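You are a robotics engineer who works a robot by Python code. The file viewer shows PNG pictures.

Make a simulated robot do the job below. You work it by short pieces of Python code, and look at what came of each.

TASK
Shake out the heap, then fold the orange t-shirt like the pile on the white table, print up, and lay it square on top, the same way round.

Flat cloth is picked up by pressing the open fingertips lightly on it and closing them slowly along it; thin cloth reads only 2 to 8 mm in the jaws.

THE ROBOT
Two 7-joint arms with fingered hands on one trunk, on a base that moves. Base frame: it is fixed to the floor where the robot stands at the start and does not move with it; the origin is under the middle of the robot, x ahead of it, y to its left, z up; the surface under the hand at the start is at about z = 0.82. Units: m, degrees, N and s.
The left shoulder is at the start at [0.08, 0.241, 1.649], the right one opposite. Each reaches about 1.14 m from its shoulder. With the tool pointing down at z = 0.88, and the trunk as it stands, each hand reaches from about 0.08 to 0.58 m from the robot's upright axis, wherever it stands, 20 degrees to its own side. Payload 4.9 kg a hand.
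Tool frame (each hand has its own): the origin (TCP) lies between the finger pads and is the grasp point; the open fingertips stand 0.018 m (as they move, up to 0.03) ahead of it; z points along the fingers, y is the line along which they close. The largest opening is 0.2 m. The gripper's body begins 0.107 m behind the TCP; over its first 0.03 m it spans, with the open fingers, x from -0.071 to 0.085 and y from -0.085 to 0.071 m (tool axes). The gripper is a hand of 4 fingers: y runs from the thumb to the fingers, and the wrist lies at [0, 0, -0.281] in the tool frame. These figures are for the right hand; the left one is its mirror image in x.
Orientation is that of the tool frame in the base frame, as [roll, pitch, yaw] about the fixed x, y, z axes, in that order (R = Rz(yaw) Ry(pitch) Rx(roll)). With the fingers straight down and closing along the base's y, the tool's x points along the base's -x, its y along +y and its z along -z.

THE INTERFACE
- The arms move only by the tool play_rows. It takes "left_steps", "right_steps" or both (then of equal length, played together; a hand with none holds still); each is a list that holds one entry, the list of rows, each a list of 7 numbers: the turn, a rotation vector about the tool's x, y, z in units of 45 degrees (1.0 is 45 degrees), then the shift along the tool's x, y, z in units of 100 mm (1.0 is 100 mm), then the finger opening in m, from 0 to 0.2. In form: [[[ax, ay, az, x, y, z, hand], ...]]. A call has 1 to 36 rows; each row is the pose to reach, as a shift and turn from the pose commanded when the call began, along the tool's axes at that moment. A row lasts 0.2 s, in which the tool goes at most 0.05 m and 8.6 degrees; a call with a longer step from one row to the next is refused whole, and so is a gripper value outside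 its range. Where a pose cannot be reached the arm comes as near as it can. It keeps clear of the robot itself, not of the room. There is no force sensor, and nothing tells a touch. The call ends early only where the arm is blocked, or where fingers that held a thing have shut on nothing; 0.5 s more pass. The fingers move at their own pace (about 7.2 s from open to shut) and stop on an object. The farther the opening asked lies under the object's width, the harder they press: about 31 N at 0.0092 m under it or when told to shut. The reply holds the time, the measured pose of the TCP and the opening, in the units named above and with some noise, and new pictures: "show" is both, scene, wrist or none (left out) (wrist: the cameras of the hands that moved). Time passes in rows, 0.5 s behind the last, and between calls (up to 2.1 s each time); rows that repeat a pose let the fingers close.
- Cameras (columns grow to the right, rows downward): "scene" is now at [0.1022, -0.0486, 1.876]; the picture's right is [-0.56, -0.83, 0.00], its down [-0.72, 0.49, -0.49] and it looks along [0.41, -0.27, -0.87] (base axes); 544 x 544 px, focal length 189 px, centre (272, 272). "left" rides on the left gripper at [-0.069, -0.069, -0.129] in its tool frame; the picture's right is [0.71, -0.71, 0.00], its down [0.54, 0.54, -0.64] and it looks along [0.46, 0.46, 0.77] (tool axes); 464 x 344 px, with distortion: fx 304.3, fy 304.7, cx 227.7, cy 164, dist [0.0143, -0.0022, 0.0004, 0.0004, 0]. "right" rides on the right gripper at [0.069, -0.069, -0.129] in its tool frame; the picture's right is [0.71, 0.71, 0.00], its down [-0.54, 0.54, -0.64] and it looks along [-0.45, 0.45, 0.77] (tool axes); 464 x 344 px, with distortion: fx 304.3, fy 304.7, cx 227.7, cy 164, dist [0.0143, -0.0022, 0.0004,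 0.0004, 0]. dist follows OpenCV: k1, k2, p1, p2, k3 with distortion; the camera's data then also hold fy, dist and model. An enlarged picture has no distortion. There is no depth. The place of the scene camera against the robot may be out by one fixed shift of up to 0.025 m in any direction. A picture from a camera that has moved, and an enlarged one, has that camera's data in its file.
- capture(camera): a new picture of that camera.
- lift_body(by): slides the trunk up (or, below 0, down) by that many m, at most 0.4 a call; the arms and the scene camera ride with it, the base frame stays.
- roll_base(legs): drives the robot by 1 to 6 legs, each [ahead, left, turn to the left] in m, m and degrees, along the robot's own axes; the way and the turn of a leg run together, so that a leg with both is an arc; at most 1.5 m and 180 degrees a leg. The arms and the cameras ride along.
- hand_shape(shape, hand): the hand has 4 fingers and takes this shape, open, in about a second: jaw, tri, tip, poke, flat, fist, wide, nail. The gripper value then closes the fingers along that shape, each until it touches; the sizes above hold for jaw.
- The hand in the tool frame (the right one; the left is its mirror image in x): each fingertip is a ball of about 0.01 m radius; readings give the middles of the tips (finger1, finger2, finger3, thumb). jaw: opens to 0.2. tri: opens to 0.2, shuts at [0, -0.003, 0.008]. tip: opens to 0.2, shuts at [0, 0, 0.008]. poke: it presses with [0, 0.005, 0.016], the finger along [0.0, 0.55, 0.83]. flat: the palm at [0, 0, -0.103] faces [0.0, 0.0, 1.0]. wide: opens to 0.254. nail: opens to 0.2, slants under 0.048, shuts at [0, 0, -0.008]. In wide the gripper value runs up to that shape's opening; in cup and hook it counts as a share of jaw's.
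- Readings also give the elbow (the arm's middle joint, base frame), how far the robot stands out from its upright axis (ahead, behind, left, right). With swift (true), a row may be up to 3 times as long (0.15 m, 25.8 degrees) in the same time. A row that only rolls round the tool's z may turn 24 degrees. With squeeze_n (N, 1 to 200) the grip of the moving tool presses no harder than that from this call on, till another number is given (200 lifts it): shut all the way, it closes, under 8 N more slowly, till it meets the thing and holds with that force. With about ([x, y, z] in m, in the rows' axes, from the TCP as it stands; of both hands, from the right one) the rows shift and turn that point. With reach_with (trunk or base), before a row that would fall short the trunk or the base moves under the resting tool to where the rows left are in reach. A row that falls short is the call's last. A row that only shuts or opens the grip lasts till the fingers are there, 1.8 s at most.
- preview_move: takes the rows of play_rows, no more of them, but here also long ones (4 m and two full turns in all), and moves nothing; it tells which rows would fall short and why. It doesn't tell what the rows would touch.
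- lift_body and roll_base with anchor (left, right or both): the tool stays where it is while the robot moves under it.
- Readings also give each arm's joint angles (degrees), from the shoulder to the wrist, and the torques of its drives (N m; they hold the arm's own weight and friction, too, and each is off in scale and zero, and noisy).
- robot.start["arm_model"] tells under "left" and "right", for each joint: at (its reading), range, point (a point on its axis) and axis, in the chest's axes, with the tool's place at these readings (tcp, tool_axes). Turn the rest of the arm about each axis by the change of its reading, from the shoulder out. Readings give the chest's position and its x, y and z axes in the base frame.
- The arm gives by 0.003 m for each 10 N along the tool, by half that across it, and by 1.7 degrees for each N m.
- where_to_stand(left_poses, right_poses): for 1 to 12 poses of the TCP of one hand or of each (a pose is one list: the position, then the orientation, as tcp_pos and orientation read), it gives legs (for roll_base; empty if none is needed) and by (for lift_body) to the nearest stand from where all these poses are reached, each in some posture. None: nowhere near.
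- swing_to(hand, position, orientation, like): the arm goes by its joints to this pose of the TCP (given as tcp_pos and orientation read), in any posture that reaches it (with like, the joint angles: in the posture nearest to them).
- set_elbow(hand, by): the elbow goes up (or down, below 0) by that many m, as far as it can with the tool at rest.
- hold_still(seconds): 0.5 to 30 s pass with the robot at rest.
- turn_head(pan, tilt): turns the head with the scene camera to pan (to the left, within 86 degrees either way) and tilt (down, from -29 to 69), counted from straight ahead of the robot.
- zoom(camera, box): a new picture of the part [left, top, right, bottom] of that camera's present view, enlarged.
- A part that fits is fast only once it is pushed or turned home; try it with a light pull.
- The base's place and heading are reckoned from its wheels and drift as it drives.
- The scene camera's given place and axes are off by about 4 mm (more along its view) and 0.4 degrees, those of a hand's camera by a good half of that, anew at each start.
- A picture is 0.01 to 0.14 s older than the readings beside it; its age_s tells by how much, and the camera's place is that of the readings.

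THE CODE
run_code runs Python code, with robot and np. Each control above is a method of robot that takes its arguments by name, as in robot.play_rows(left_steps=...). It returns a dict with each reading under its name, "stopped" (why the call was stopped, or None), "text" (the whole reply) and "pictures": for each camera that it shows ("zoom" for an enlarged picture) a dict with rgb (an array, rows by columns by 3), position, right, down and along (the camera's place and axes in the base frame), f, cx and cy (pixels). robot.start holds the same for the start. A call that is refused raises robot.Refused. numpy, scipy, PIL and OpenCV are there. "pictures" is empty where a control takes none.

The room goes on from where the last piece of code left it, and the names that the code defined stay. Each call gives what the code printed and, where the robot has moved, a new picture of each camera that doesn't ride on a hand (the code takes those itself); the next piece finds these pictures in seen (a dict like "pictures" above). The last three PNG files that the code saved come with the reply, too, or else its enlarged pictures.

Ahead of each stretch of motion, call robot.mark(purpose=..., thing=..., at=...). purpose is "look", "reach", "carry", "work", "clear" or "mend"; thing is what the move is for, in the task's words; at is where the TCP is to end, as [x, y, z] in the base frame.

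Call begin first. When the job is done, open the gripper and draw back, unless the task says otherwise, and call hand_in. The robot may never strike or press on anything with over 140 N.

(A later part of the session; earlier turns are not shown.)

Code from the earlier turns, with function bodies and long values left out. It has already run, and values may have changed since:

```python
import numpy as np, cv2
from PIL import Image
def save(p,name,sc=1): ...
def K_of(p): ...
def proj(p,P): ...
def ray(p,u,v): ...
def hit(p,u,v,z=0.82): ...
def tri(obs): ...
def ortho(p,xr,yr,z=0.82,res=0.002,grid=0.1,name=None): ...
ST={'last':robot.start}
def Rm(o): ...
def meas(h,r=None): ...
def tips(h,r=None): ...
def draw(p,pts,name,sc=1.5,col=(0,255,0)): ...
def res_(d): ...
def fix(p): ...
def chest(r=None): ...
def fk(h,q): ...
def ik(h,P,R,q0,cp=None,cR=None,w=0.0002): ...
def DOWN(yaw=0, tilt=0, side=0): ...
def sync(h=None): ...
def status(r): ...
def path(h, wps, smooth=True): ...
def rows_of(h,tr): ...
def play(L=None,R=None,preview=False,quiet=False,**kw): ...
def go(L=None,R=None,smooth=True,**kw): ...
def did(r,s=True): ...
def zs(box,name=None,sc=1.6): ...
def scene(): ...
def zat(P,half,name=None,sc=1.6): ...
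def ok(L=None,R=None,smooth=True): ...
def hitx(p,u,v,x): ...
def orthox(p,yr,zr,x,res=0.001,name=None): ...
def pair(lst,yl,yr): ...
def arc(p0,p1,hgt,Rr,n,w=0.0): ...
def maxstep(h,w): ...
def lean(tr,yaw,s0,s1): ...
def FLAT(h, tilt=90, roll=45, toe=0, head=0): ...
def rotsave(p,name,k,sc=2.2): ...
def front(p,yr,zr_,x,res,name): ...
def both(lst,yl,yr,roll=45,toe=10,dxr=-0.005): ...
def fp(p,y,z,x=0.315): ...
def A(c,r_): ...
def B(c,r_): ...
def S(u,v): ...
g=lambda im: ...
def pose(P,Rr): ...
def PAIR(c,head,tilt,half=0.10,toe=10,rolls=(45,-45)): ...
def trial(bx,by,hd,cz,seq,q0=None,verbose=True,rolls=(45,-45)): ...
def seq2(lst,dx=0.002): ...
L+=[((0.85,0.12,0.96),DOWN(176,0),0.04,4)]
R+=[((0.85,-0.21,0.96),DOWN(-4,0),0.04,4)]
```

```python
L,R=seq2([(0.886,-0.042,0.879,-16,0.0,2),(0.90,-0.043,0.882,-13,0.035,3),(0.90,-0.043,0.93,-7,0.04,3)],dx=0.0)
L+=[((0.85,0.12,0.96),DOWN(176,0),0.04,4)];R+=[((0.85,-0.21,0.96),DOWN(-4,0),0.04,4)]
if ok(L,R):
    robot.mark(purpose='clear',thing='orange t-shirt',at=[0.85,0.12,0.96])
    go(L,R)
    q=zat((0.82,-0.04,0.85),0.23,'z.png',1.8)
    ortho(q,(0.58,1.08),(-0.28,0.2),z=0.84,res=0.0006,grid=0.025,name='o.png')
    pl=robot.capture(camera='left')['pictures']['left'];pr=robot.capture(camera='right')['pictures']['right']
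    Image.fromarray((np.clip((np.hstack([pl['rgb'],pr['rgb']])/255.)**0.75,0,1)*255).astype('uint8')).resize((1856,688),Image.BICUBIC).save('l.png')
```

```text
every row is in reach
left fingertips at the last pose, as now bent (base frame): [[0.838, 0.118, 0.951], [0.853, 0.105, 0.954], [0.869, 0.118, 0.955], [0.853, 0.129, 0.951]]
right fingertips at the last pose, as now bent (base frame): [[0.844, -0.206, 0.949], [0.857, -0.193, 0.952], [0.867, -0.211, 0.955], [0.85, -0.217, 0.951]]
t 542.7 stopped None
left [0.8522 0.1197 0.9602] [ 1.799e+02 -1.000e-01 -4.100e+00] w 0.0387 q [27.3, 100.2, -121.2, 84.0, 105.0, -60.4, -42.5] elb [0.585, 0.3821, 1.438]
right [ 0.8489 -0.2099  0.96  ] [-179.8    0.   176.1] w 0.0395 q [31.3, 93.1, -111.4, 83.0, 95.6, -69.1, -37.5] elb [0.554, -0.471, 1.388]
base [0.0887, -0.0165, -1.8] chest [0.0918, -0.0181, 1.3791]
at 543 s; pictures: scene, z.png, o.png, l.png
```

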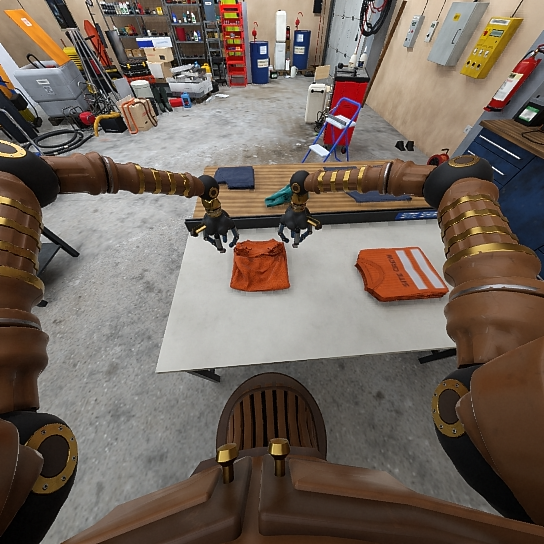

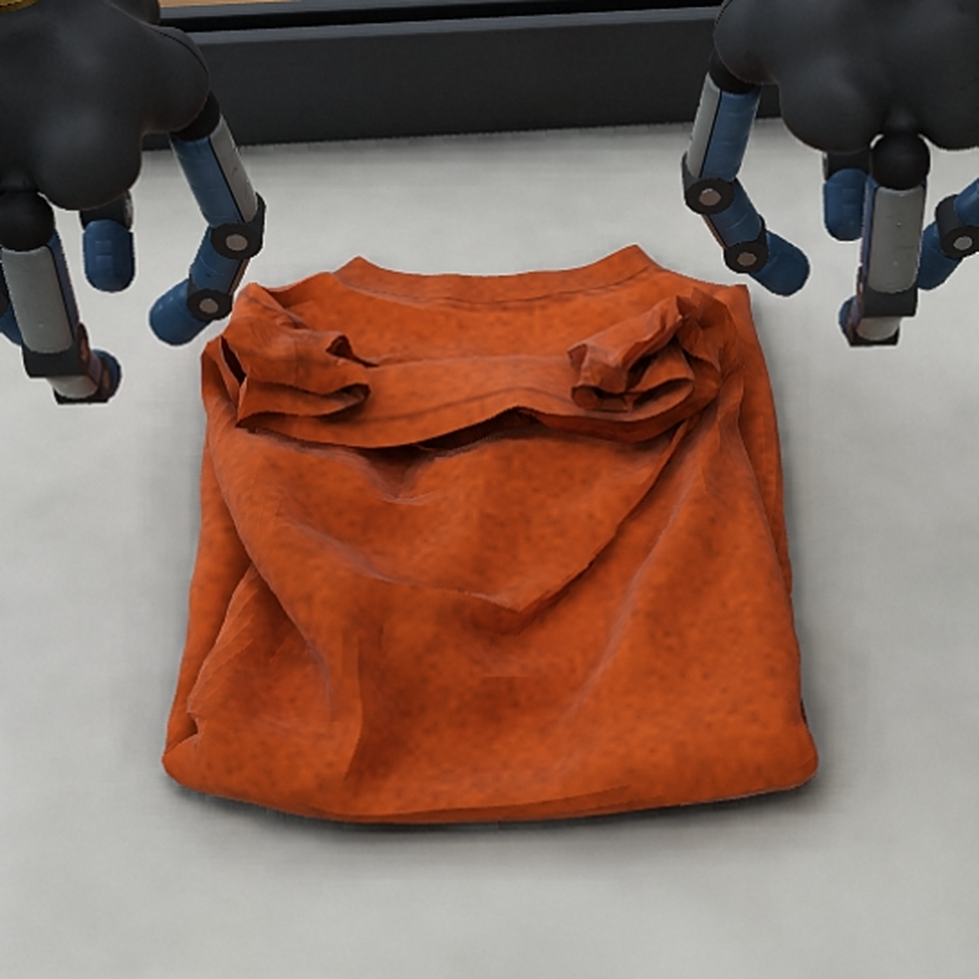

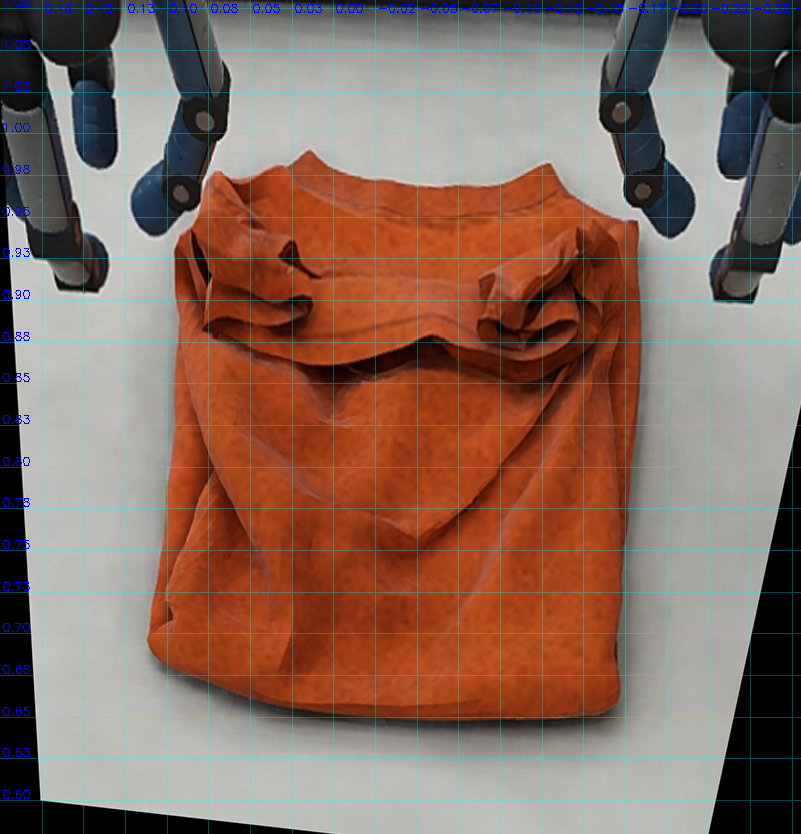

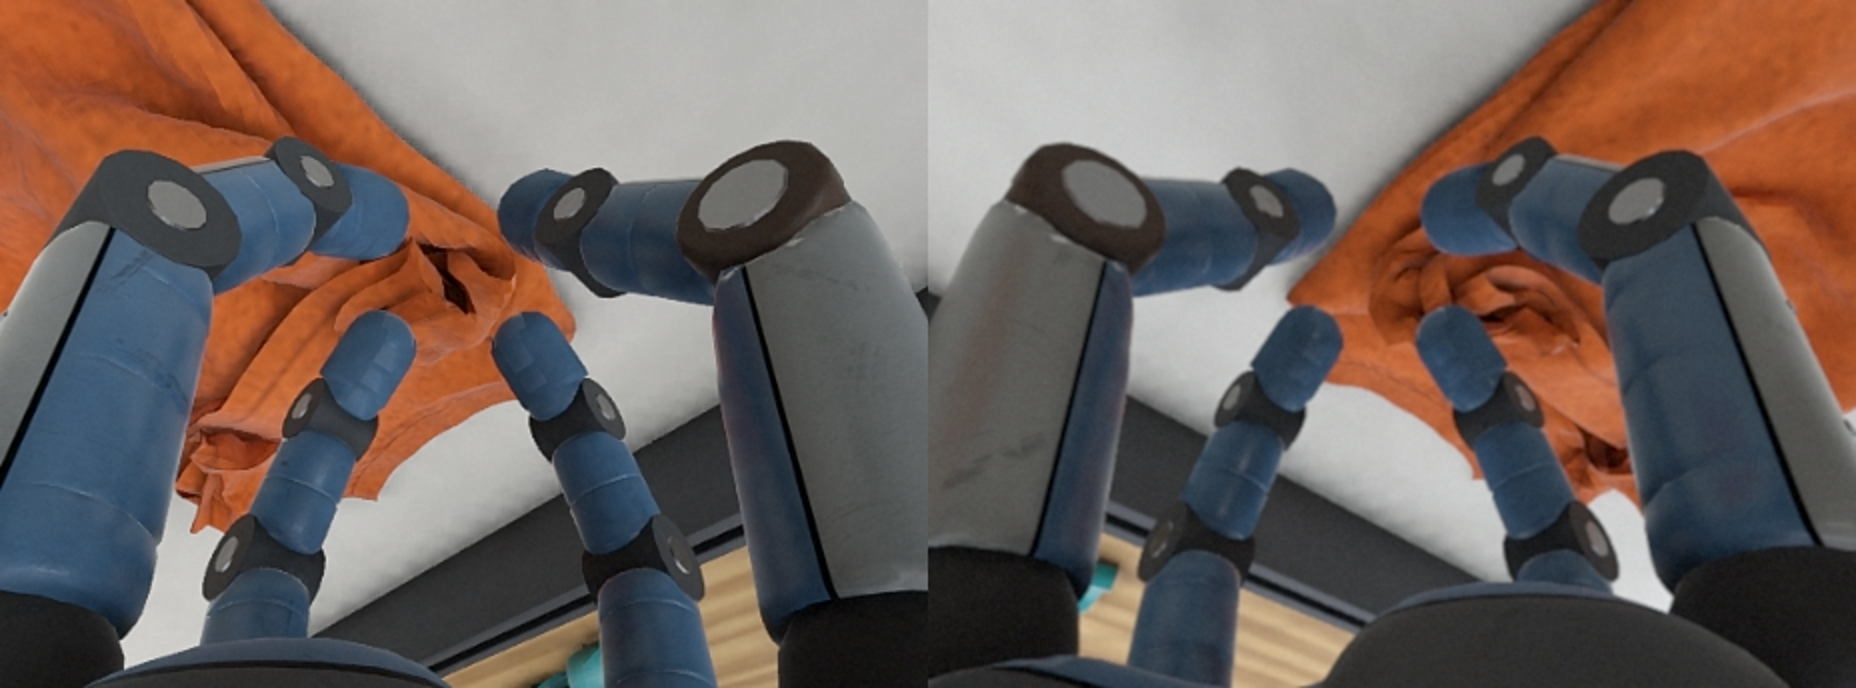

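```python
qA=zat((0.89,-0.04,0.86),0.15,'z.png',1.9)
zl=robot.zoom(camera='left',box=[70,80,300,270])['pictures']['zoom'];zr=robot.zoom(camera='right',box=[170,80,400,270])['pictures']['zoom']
Image.fromarray((np.clip((np.hstack([zl['rgb'],zr['rgb']])/255.)**0.7,0,1)*255).astype('uint8')).resize((1856,696),Image.BICUBIC).save('l.png')
# height by plane sweep over three views
def hmap(pics,xr,yr,res=0.002,zs=np.arange(0.82,0.90,0.002),win=7):
    ims=[]
    cost=[]
    for z in zs:
        os_=[]
        for p in pics:
            o=ortho(p,xr,yr,z=z,res=res,grid=None).astype(np.float32);m=(o[...,0]>o[...,2]*1.6)&(o[...,0]>40)
            gsc=o[...,0];mu=cv2.blur(gsc,(win,win));sd=np.sqrt(np.maximum(cv2.blur(gsc*gsc,(win,win))-mu*mu,1));os_.append((gsc,mu,sd,cv2.erode(m.astype('uint8'),np.ones((3,3)))>0))
        c=[];w=[]
        for i in range(len(pics)):
            for j in range(i):
                a,b=os_[i],os_[j];n=(cv2.blur(a[0]*b[0],(win,win))-a[1]*b[1])/(a[2]*b[2]);m=a[3]&b[3];c.append(n*m);w.append(m)
        cost.append(cv2.blur(np.sum(c,0)/np.maximum(np.sum(w,0),1).astype(np.float32),(5,5)))
    cost=np.array(cost);return zs[cost.argmax(0)],cost.max(0)
H,C=hmap([q,pl,pr],(0.64,1.0),(-0.2,0.12),res=0.0015,win=11)
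import matplotlib;matplotlib.use('Agg')
try:
    import matplotlib.pyplot as plt
    plt.figure(figsize=(8,8));plt.imshow(np.where(C>0.45,H,np.nan),extent=[0.12,-0.2,0.64,1.0],cmap='turbo',vmin=0.82,vmax=0.89);plt.colorbar();plt.savefig('h.png');plt.close()
except Exception as e: print(e)
```

```text
Traceback (most recent call last):
  File "code162", line 20, in <module>
    import matplotlib;matplotlib.use('Agg')
    ^^^^^^^^^^^^^^^^^
ModuleNotFoundError: No module named 'matplotlib'
at 543 s; pictures: z.png, l.png
```

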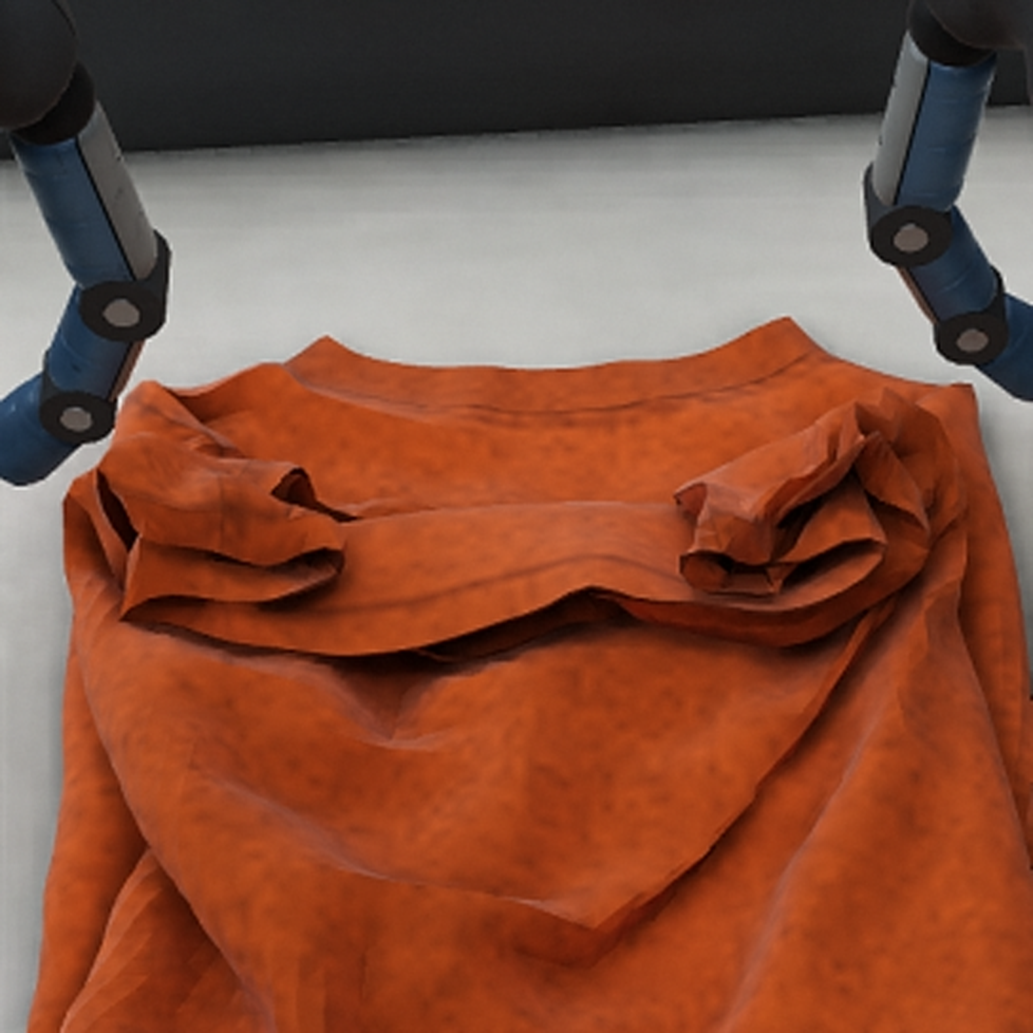

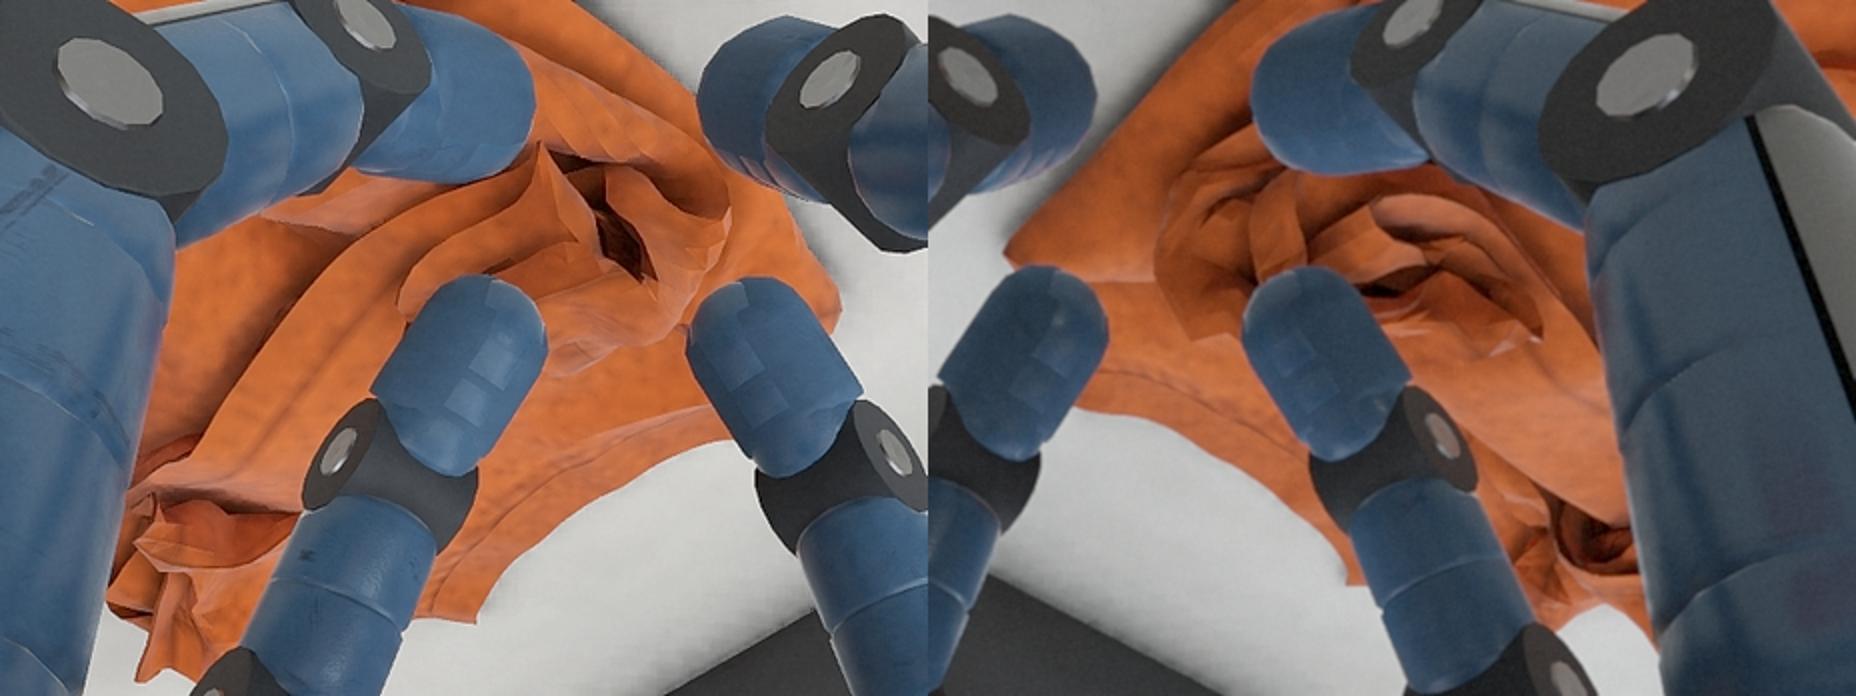

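```python
def showh(H,C,xr,yr,res,name,th=0.45,lo=0.82,hi=0.89,sc=3):
    im=cv2.applyColorMap((np.clip((H-lo)/(hi-lo),0,1)*255).astype('uint8'),cv2.COLORMAP_TURBO)[...,::-1].copy();im[C<th]=0
    im=cv2.resize(im,None,fx=sc,fy=sc,interpolation=cv2.INTER_NEAREST)
    for x in np.arange(np.ceil(xr[0]*25)/25,xr[1],0.04):
        for y in np.arange(np.ceil(yr[0]*25)/25,yr[1],0.04):
            r,c=int((xr[1]-x)/res),int((yr[1]-y)/res);m=C[max(r-4,0):r+5,max(c-4,0):c+5]>th
            if m.size and m.mean()>0.4: cv2.putText(im,'%d'%round((np.median(H[max(r-4,0):r+5,max(c-4,0):c+5][m])-0.8)*1000),(c*sc-10,r*sc+5),0,0.55,(255,255,255),2)
        cv2.putText(im,'%.2f'%x,(0,int((xr[1]-x)/res)*sc+4),0,0.4,(255,255,0),1)
    for y in np.arange(np.ceil(yr[0]*25)/25,yr[1],0.04): cv2.putText(im,'%.2f'%y,(int((yr[1]-y)/res)*sc-15,10),0,0.4,(255,255,0),1)
    Image.fromarray(im).save(name)
showh(H,C,(0.64,1.0),(-0.2,0.12),0.0015,'h.png',sc=4)
for nm,a,pp,b in [('Lc',(123,618),zl,(540,143)),('Lfold',(342,555),zl,(400,300)),('Rc',(885,545),zr,(1375-928,205)),('Rtip',(675,497),zr,(1540-928,340)),('mid',(595,588),zl,(190,455))]:
    P,e=tri([(qA,a[0]/1.9,a[1]/1.9),(pp,b[0]/2,b[1]/2)]);print(nm,np.round(P,3),np.round(e,4))
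```

```text
Lc [0.866 0.074 0.86 ] [0.0008 0.0008]
Lfold [0.87  0.013 0.867] [0.0043 0.0043]
Rc [ 0.858 -0.143  0.873] [0.0006 0.0006]
Rtip [ 0.859 -0.086  0.888] [0.0069 0.0069]
mid [ 0.849 -0.06   0.877] [0.0017 0.0017]
at 543 s; pictures: h.png
```

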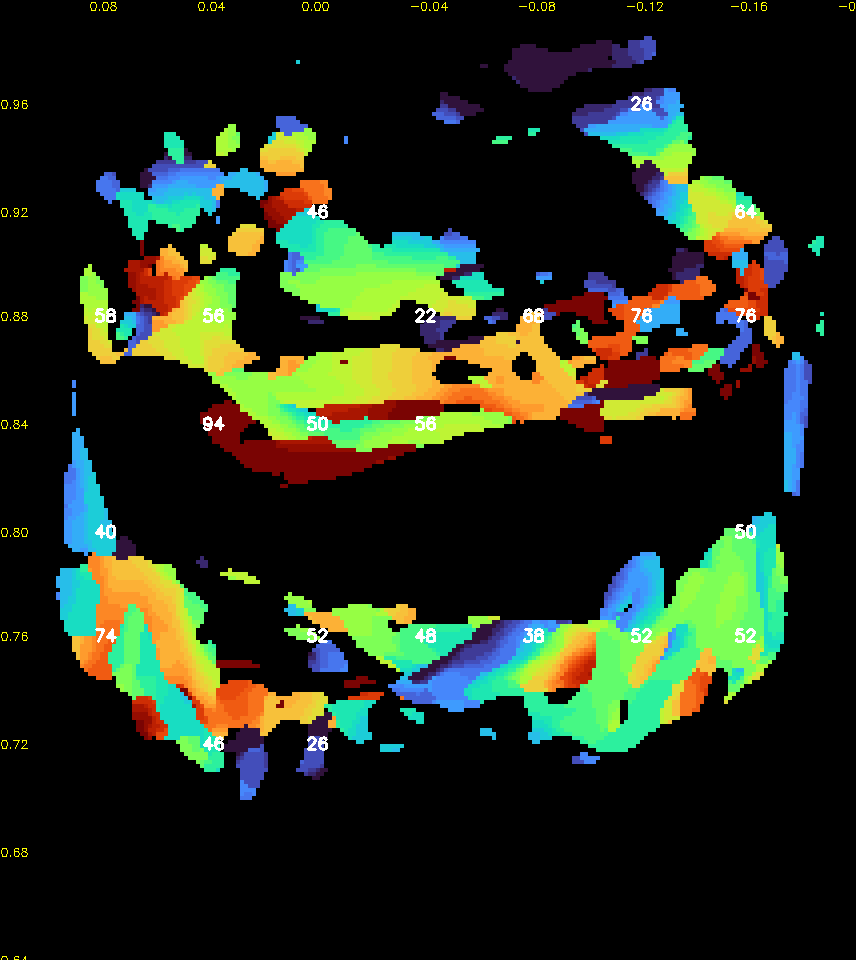

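```python
import inspect
pl=fix(robot.capture(camera='left')['pictures']['left']);pr=fix(robot.capture(camera='right')['pictures']['right'])
z=zat((0.82,-0.04,0.85),0.28,'a.png',1.8)
save(pl,'b.png',2);save(pr,'c.png',2)
print(pl['position'],pr['position'])
```

```text
[0.79849066 0.18877722 1.08811435] [ 0.78539066 -0.27932278  1.08791435]
at 543 s; pictures: a.png, b.png, c.png
```

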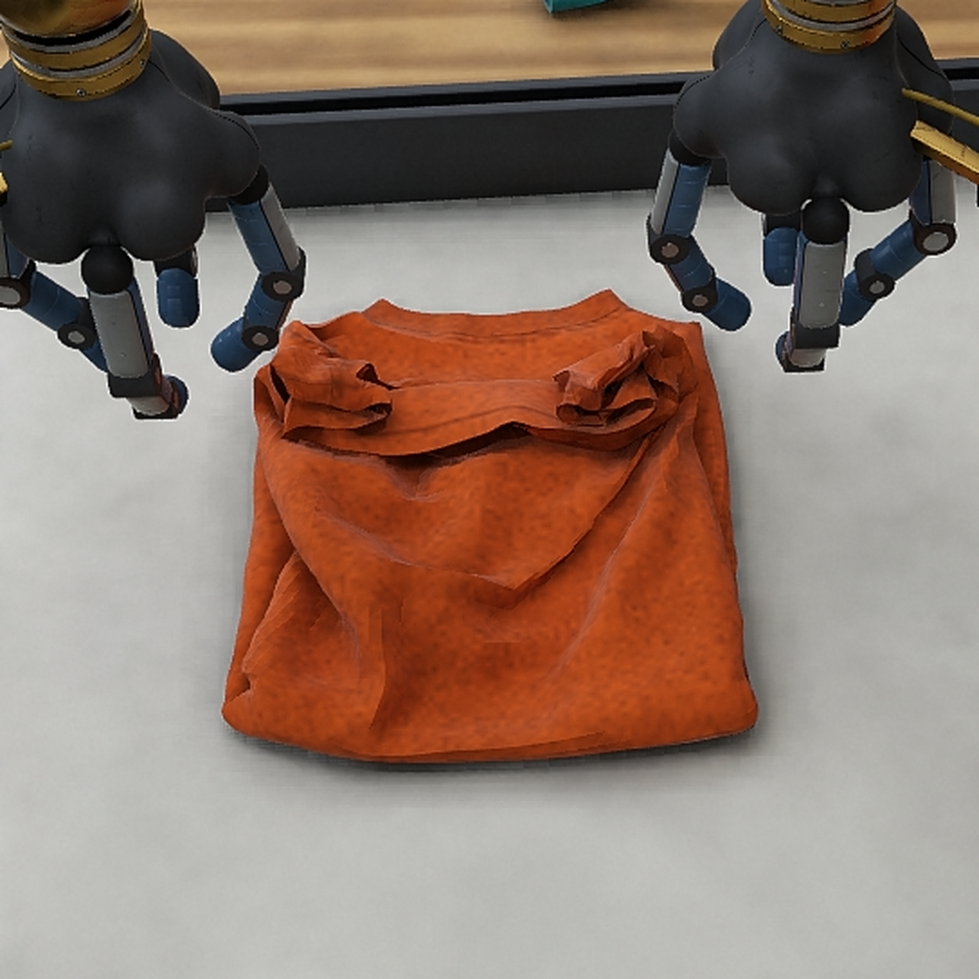

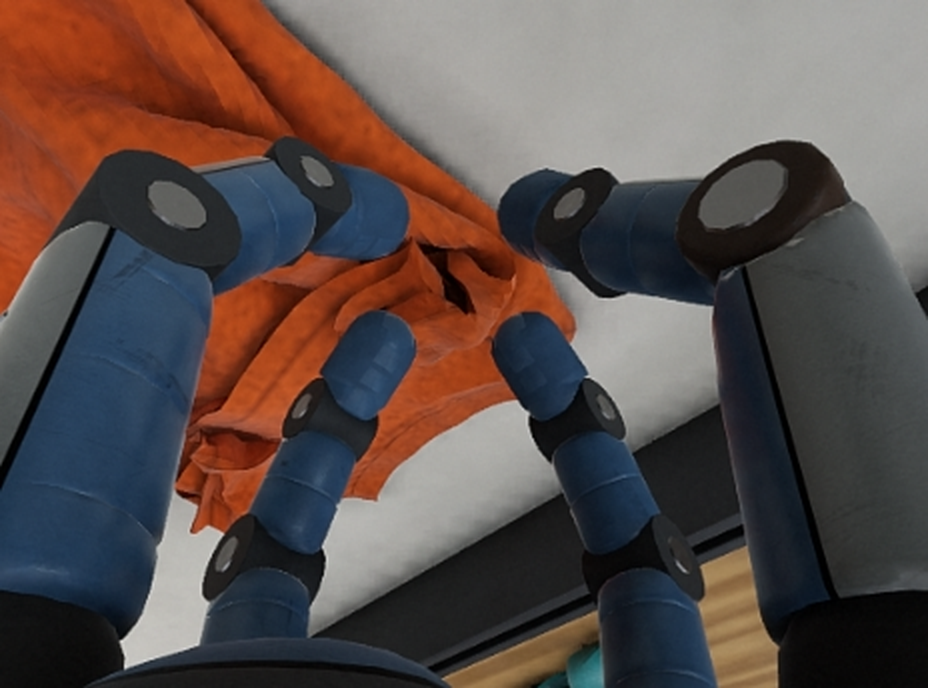

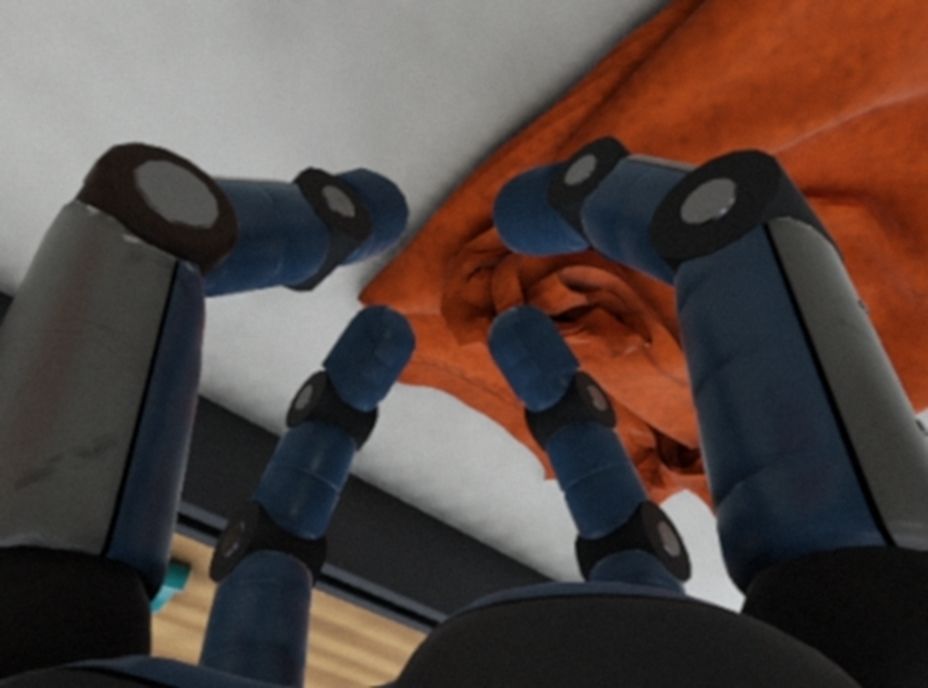

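```python
r=ST['last'];status(r)
am=robot.start['arm_model']
for h in ('left','right'):
    print(h,[j['range'] for j in am[h]['joints']] if 'joints' in am[h] else am[h])
s=zat((0.82,-0.04,0.85),0.28)
ortho(s,(0.58,1.08),(-0.29,0.21),z=0.85,res=0.0006,grid=0.05,name='a.png')
H,C=hmap([s,pl,pr],(0.6,1.04),(-0.24,0.16),res=0.002)
showh(H,C,(0.6,1.04),(-0.24,0.16),0.002,'b.png',sc=4)
```

```text
t 542.7 stopped None
left [0.8522 0.1197 0.9602] [ 1.799e+02 -1.000e-01 -4.100e+00] w 0.0387 q [27.3, 100.2, -121.2, 84.0, 105.0, -60.4, -42.5] elb [0.585, 0.3821, 1.438]
right [ 0.8489 -0.2099  0.96  ] [-179.8    0.   176.1] w 0.0395 q [31.3, 93.1, -111.4, 83.0, 95.6, -69.1, -37.5] elb [0.554, -0.471, 1.388]
base [0.0887, -0.0165, -1.8] chest [0.0918, -0.0181, 1.3791]
left {'at': [-60.63, 49.52, 83.89, 94.78, -49.58, -97.64, 60.96], 'range': [[-107.0, 107.0], [-66.0, 124.0], [-147.0, 147.0], [2.0, 147.0], [-164.0, 164.0], [-115.0, 115.0], [-172.0, 172.0]], 'point': [[0.0738, 0.2451, 0.1101], [0.0742, 0.2448, -0.0002], [0.1245, 0.1557, -0.0869], [0.2793, -0.0346, -0.2857], [0.4122, 0.0031, -0.2941], [0.6552, 0.1382, -0.2557], [0.6557, 0.1379, -0.3257]], 'axis': [[-0.0035, 0.0024, 1.0], [-0.8715, -0.4904, -0.0019], [-0.3753, 0.6644, 0.6463], [0.2211, -0.6129, 0.7586], [-0.8657, -0.4815, -0.1367], [0.4852, -0.8744, 0.0068], [-0.0065, 0.0042, 1.0]], 'slides': [False, False, False, False, False, False, False], 'tcp': [0.6571, 0.1371, -0.5364], 'tool_axes': [[-1.0, 0.0001, -0.0065], [0.0001, 1.0, -0.0042], [0.0065, -0.0042, -1.0]]}
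right {'at': [90.35, 38.34, -94.38, 103.78, 38.58, -98.02, -78.25], 'range': [[-107.0, 107.0], [-66.0, 124.0], [-147.0, 147.0], [2.0, 147.0], [-164.0, 164.0], [-115.0, 115.0], [-172.0, 172.0]], 'point': [[0.0738, -0.2368, 0.1113], [0.0742, -0.237, 0.001], [0.074, -0.3205, -0.1041], [0.115, -0.513, -0.351], [0.2528, -0.5111, -0.3639], [0.5249, -0.4548, -0.3235], [0.5252, -0.455, -0.3935]], 'axis': [[0.0035, -0.0024, -1.0], [-1.0, 0.0061, -0.0036], [-0.001, -0.6221, -0.7829], [0.0695, -0.7811, 0.6206], [0.9691, 0.2004, 0.1437], [0.2019, -0.9794, 0.0043], [0.005, -0.0034, -1.0]], 'slides': [False, False, False, False, False, False, False], 'tcp': [0.5263, -0.4558, -0.6043], 'tool_axes': [[-1.0, 0.0018, -0.005], [0.0018, 1.0, -0.0034], [0.005, -0.0034, -1.0]]}
at 543 s; pictures: a.png, b.png
```

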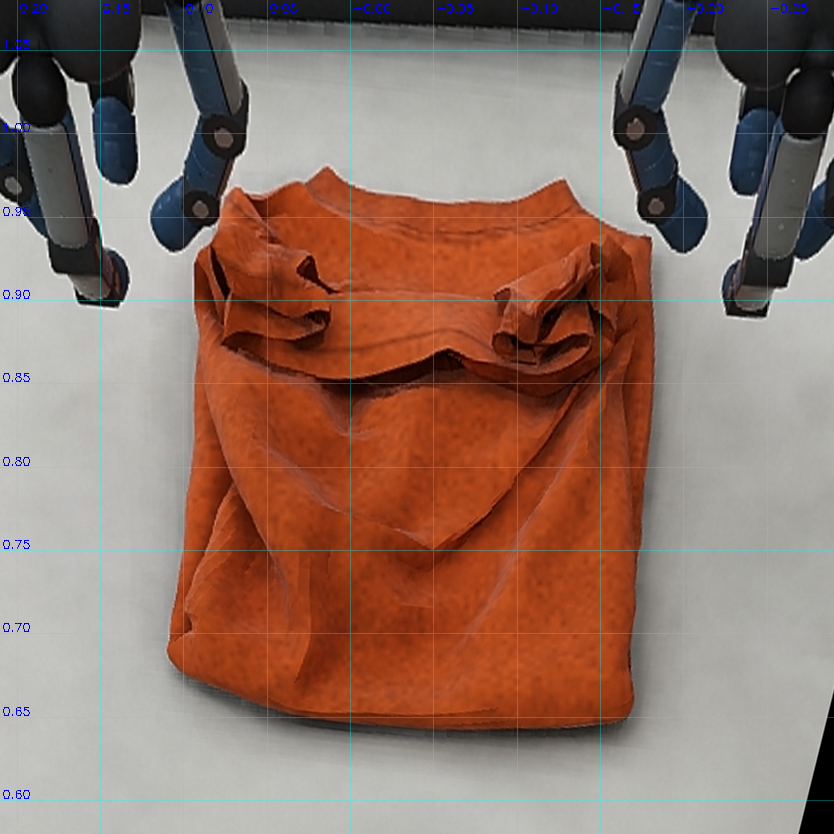

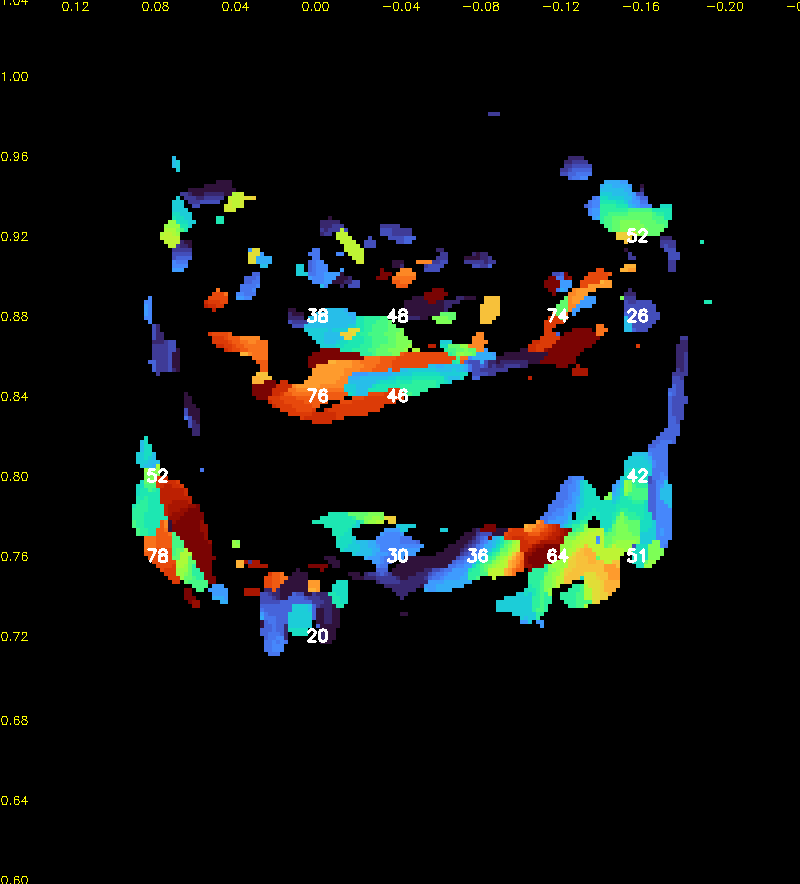

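```python
print(ST['last']['right_fingertips'])
L=[((0.66,0.27,1.0),DOWN(180,0),0.04,16)]
R=[((0.80,-0.12,0.97),DOWN(18,0),0.18,10),((0.765,-0.037,0.915),DOWN(41,0),0.18,14)]
print(ok(L,R+[((0.765,-0.037,0.85),None,None,5),((0.70,-0.04,0.85),DOWN(41-88,0),None,15),((0.64,-0.04,0.85),DOWN(41-176,0),None,15)]))
robot.mark(purpose='reach',thing='orange t-shirt',at=[0.765,-0.037,0.85])
r=go(L,R)
print(np.round(tips('right'),4))
zat((0.80,-0.04,0.86),0.28,'a.png',1.8)
pl=fix(robot.capture(camera='left')['pictures']['left']);pr=fix(robot.capture(camera='right')['pictures']['right'])
save(pl,'b.png',2);save(pr,'c.png',2)
```

```text
[[0.0299, -0.0001, 0.008], [0.0004, 0.03, 0.0081], [-0.0281, -0.0004, 0.0077], [0.001, -0.0298, 0.0084]]
every row is in reach
left fingertips at the last pose, as now bent (base frame): [[0.633, 0.27, 0.991], [0.663, 0.24, 0.99], [0.693, 0.27, 0.99], [0.663, 0.3, 0.991]]
right fingertips at the last pose, as now bent (base frame): [[0.662, -0.019, 0.841], [0.662, -0.061, 0.841], [0.62, -0.061, 0.841], [0.619, -0.019, 0.841]]
True
t 548.5 stopped None
left [0.6625 0.27   0.9989] [1.797e+02 1.000e-01 0.000e+00] w 0.0387 q [56.6, 108.5, -117.3, 120.7, 93.3, -57.3, -29.8] elb [0.447, 0.553, 1.502]
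right [ 0.7651 -0.0368  0.915 ] [-179.9   -0.2 -139.3] w 0.1797 q [18.8, 89.4, -112.6, 90.0, 89.1, -67.4, -60.8] elb [0.589, -0.381, 1.358]
base [0.0888, -0.0165, -1.8] chest [0.0905, -0.0161, 1.3785]
[[ 0.6895 -0.1016  0.9063]
 [ 0.6994  0.0389  0.9073]
 [ 0.8393  0.0284  0.905 ]
 [ 0.8302 -0.1131  0.9077]]
at 549 s; pictures: scene, a.png, b.png, c.png
```

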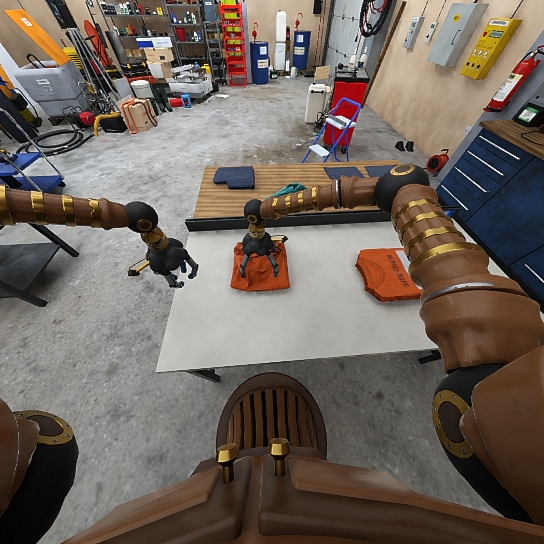

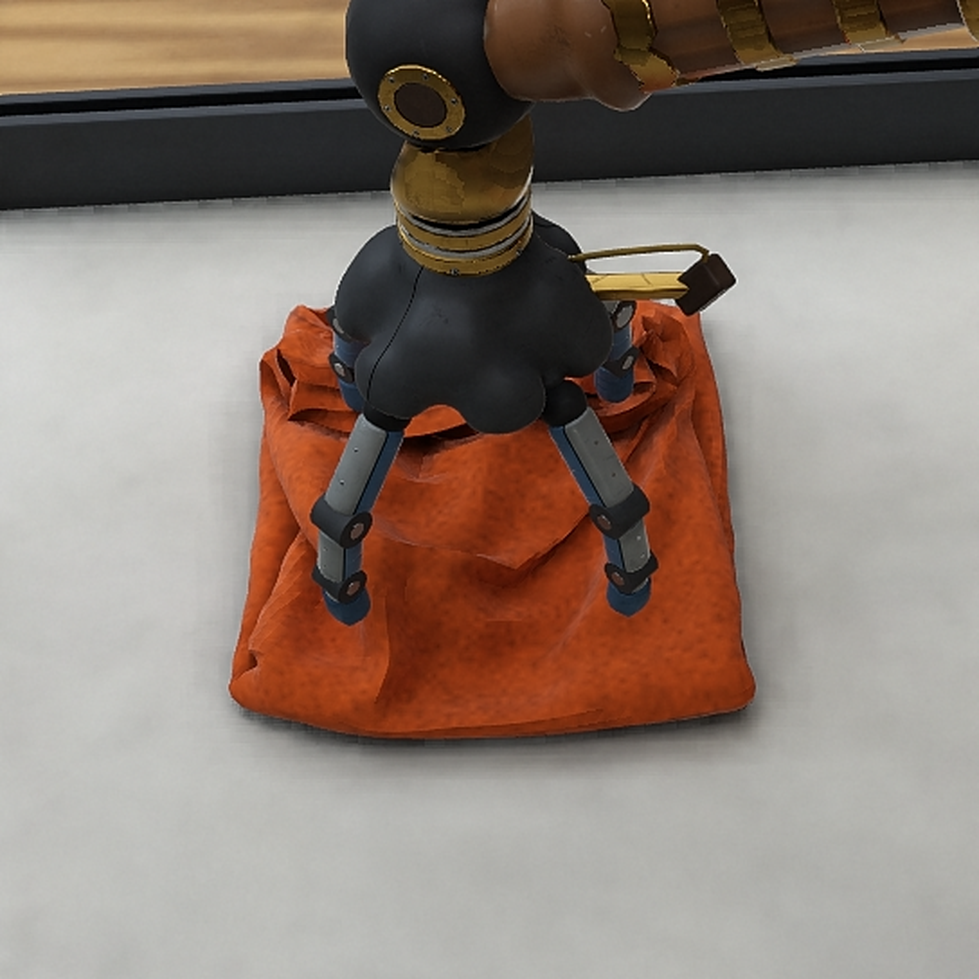

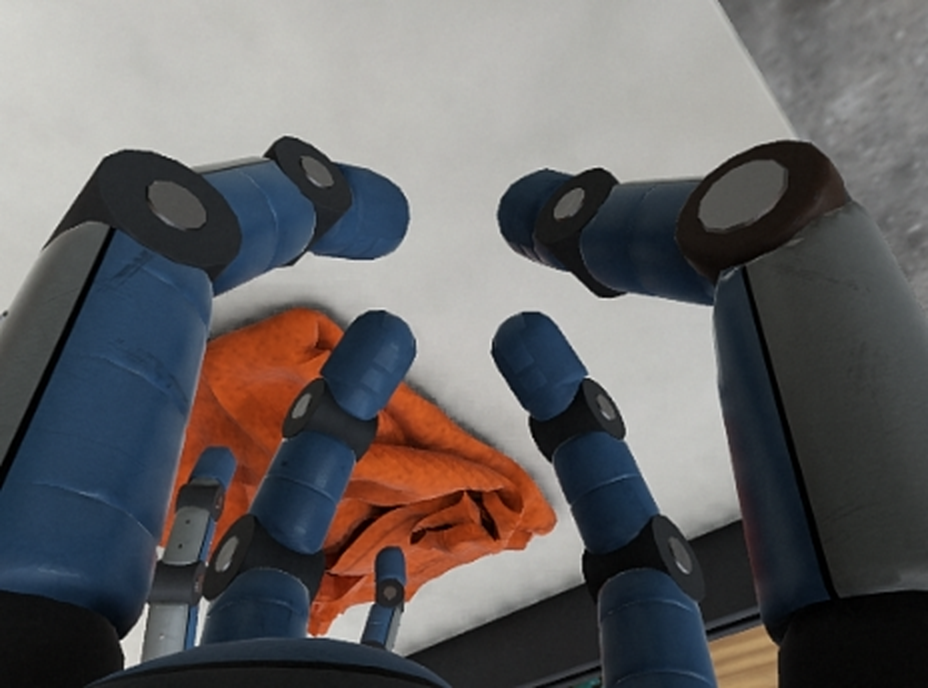

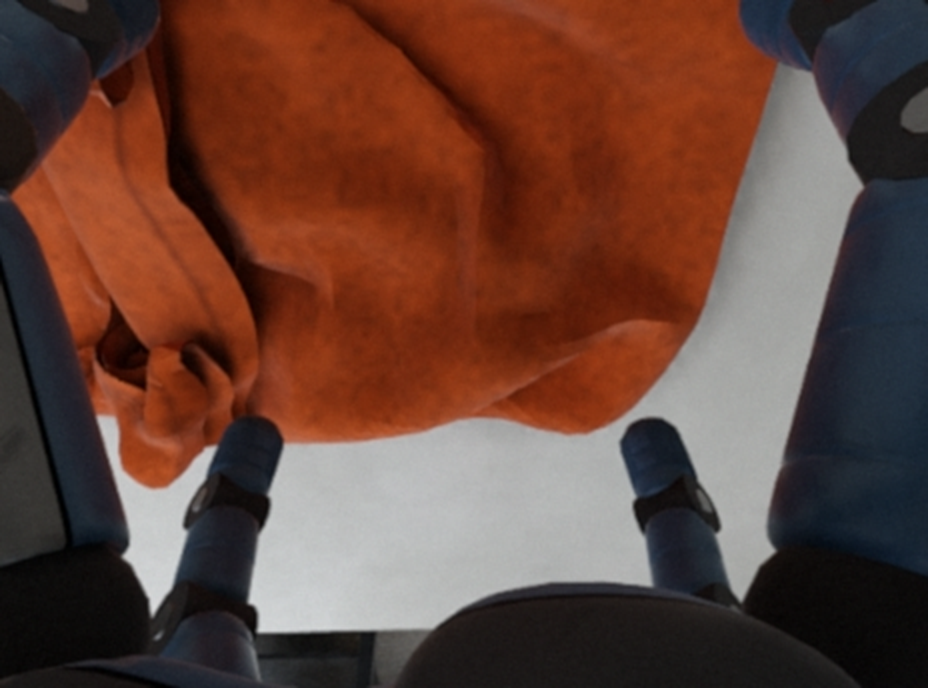

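```python
r0=ST['last'];print([k for k in r0 if 'torq' in k])
tk=[k for k in r0 if 'torq' in k and 'right' in k][0]
print(r0[tk],r0['right_fingertips'])
r=go(None,[((0.763,-0.037,0.852),None,None,6)])
print(r[tk],r['right_fingertips']);print(np.round(tips('right'),4))
zat((0.80,-0.04,0.86),0.24,'a.png',1.8)
pl=fix(robot.capture(camera='left')['pictures']['left']);pr=fix(robot.capture(camera='right')['pictures']['right'])
save(pl,'b.png',2);save(pr,'c.png',2)
```

```text
['left_joint torques', 'right_joint torques']
[0.13, 33.28, 15.77, -0.3, -0.19, -0.3, -0.32] [[0.0995, 0.0002, 0.009], [0.0004, 0.1002, 0.0075], [-0.0988, 0.001, 0.0097], [0.0004, -0.1003, 0.0075]]
t 550.2 stopped None
left [0.6624 0.2702 0.9986] [179.7   0.    0. ] w 0.0387 q [56.6, 108.3, -117.5, 120.7, 93.1, -57.2, -29.8] elb [0.447, 0.553, 1.502]
right [ 0.7635 -0.0372  0.8529] [ 1.799e+02 -1.000e-01 -1.392e+02] w 0.1797 q [17.5, 84.4, -115.4, 86.0, 85.6, -64.3, -61.6] elb [0.588, -0.37, 1.318]
base [0.0888, -0.0165, -1.8] chest [0.0902, -0.0162, 1.3796]
[0.04, 32.42, 14.05, 0.55, -0.26, -0.31, -0.29] [[0.0995, 0.0002, 0.009], [0.0004, 0.1002, 0.0075], [-0.0988, 0.001, 0.0097], [0.0004, -0.1003, 0.0075]]
[[ 0.688  -0.1021  0.8441]
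 [ 0.6977  0.0384  0.8456]
 [ 0.8376  0.0281  0.843 ]
 [ 0.8287 -0.1134  0.8452]]
at 551 s; pictures: scene, a.png, b.png, c.png
```

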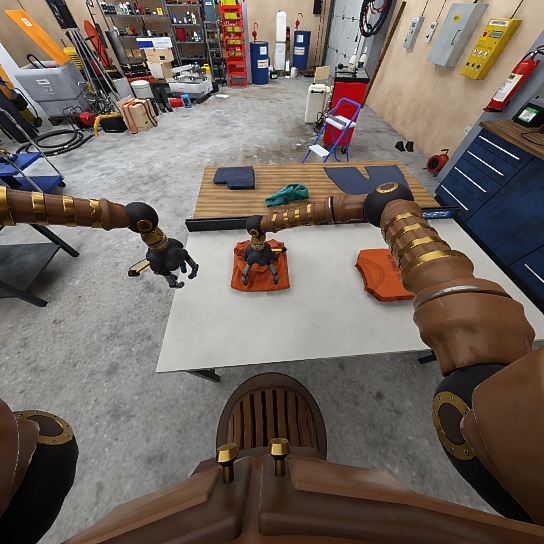

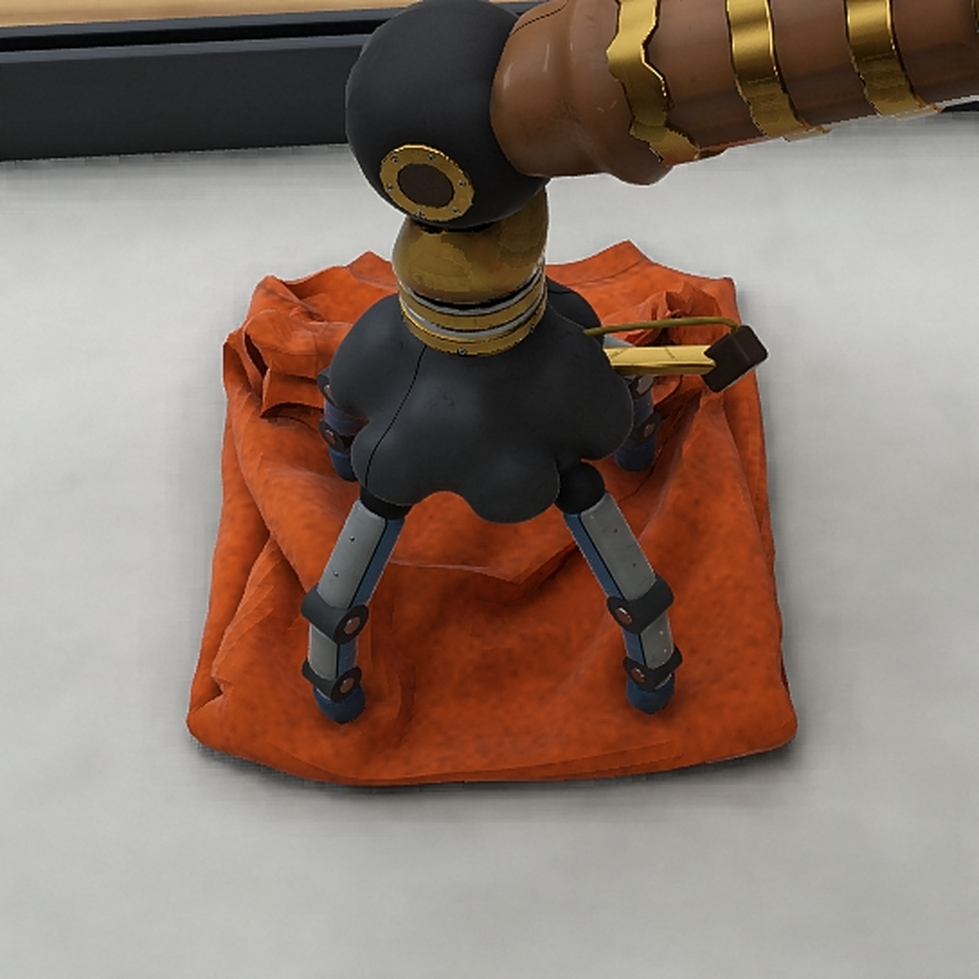

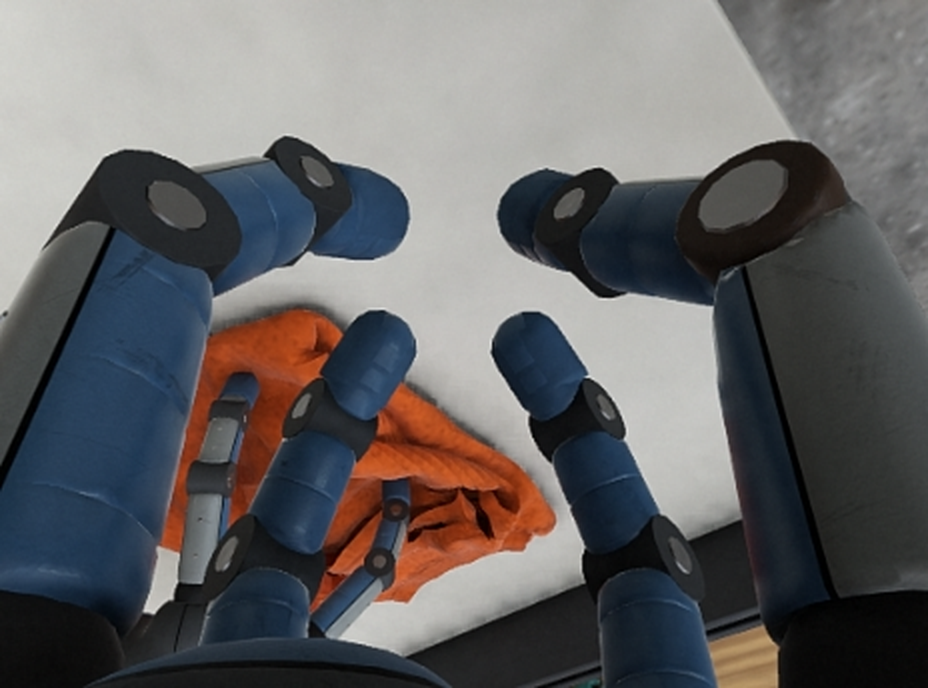

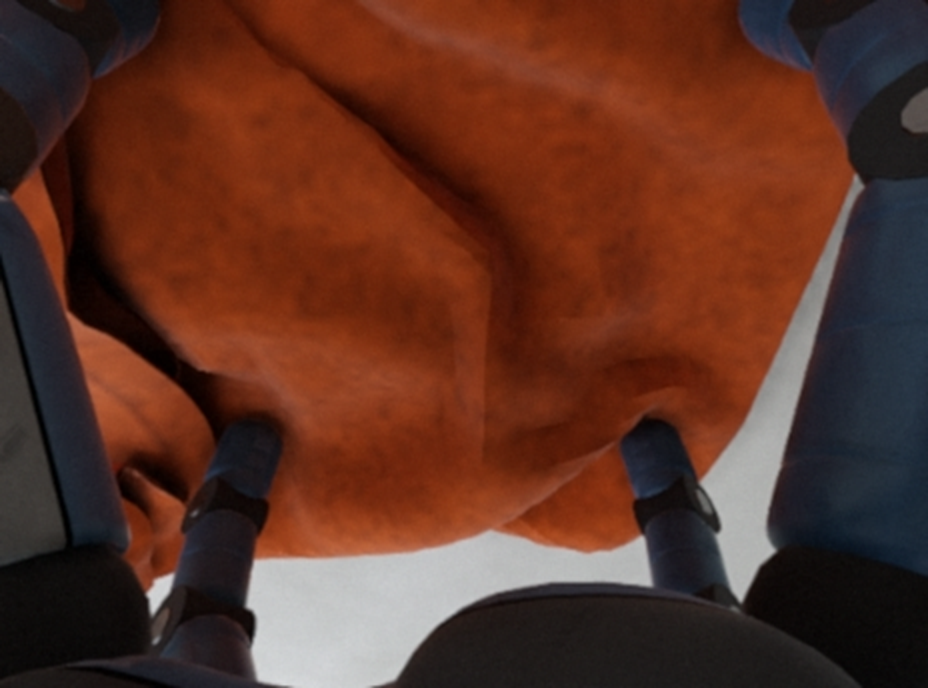

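```python
robot.mark(purpose='work',thing='orange t-shirt',at=[0.64,-0.04,0.848])
r=go(None,[((0.763,-0.037,0.848),None,None,2),((0.735,-0.038,0.848),DOWN(41-36,0),None,10)])
print(r[tk],r['right_fingertips']);print(np.round(tips('right'),4))
zat((0.76,-0.04,0.86),0.28,'a.png',1.8)
pl=fix(robot.capture(camera='left')['pictures']['left']);pr=fix(robot.capture(camera='right')['pictures']['right'])
save(pl,'b.png',2);save(pr,'c.png',2)
```

```text
t 553.6 stopped None
left [0.6626 0.2702 0.9985] [1.797e+02 1.000e-01 0.000e+00] w 0.0387 q [56.6, 108.4, -117.4, 120.7, 93.2, -57.3, -29.9] elb [0.447, 0.553, 1.502]
right [ 0.7356 -0.0385  0.8489] [-179.7    0.3 -175. ] w 0.1811 q [18.9, 84.5, -116.2, 91.3, 82.6, -64.1, -21.1] elb [0.586, -0.381, 1.3181]
base [0.0888, -0.0165, -1.8] chest [0.0901, -0.0162, 1.3785]
[-0.29, 31.33, 13.39, 1.33, 0.08, -0.38, -0.13] [[0.0998, 0.0, 0.008], [0.0004, 0.1002, 0.0075], [-0.0998, 0.0, 0.0082], [0.0004, -0.1003, 0.0075]]
[[ 0.6362 -0.0472  0.8404]
 [ 0.7265  0.0612  0.8409]
 [ 0.8351 -0.0298  0.8412]
 [ 0.744  -0.1385  0.8419]]
at 554 s; pictures: scene, a.png, b.png, c.png
```

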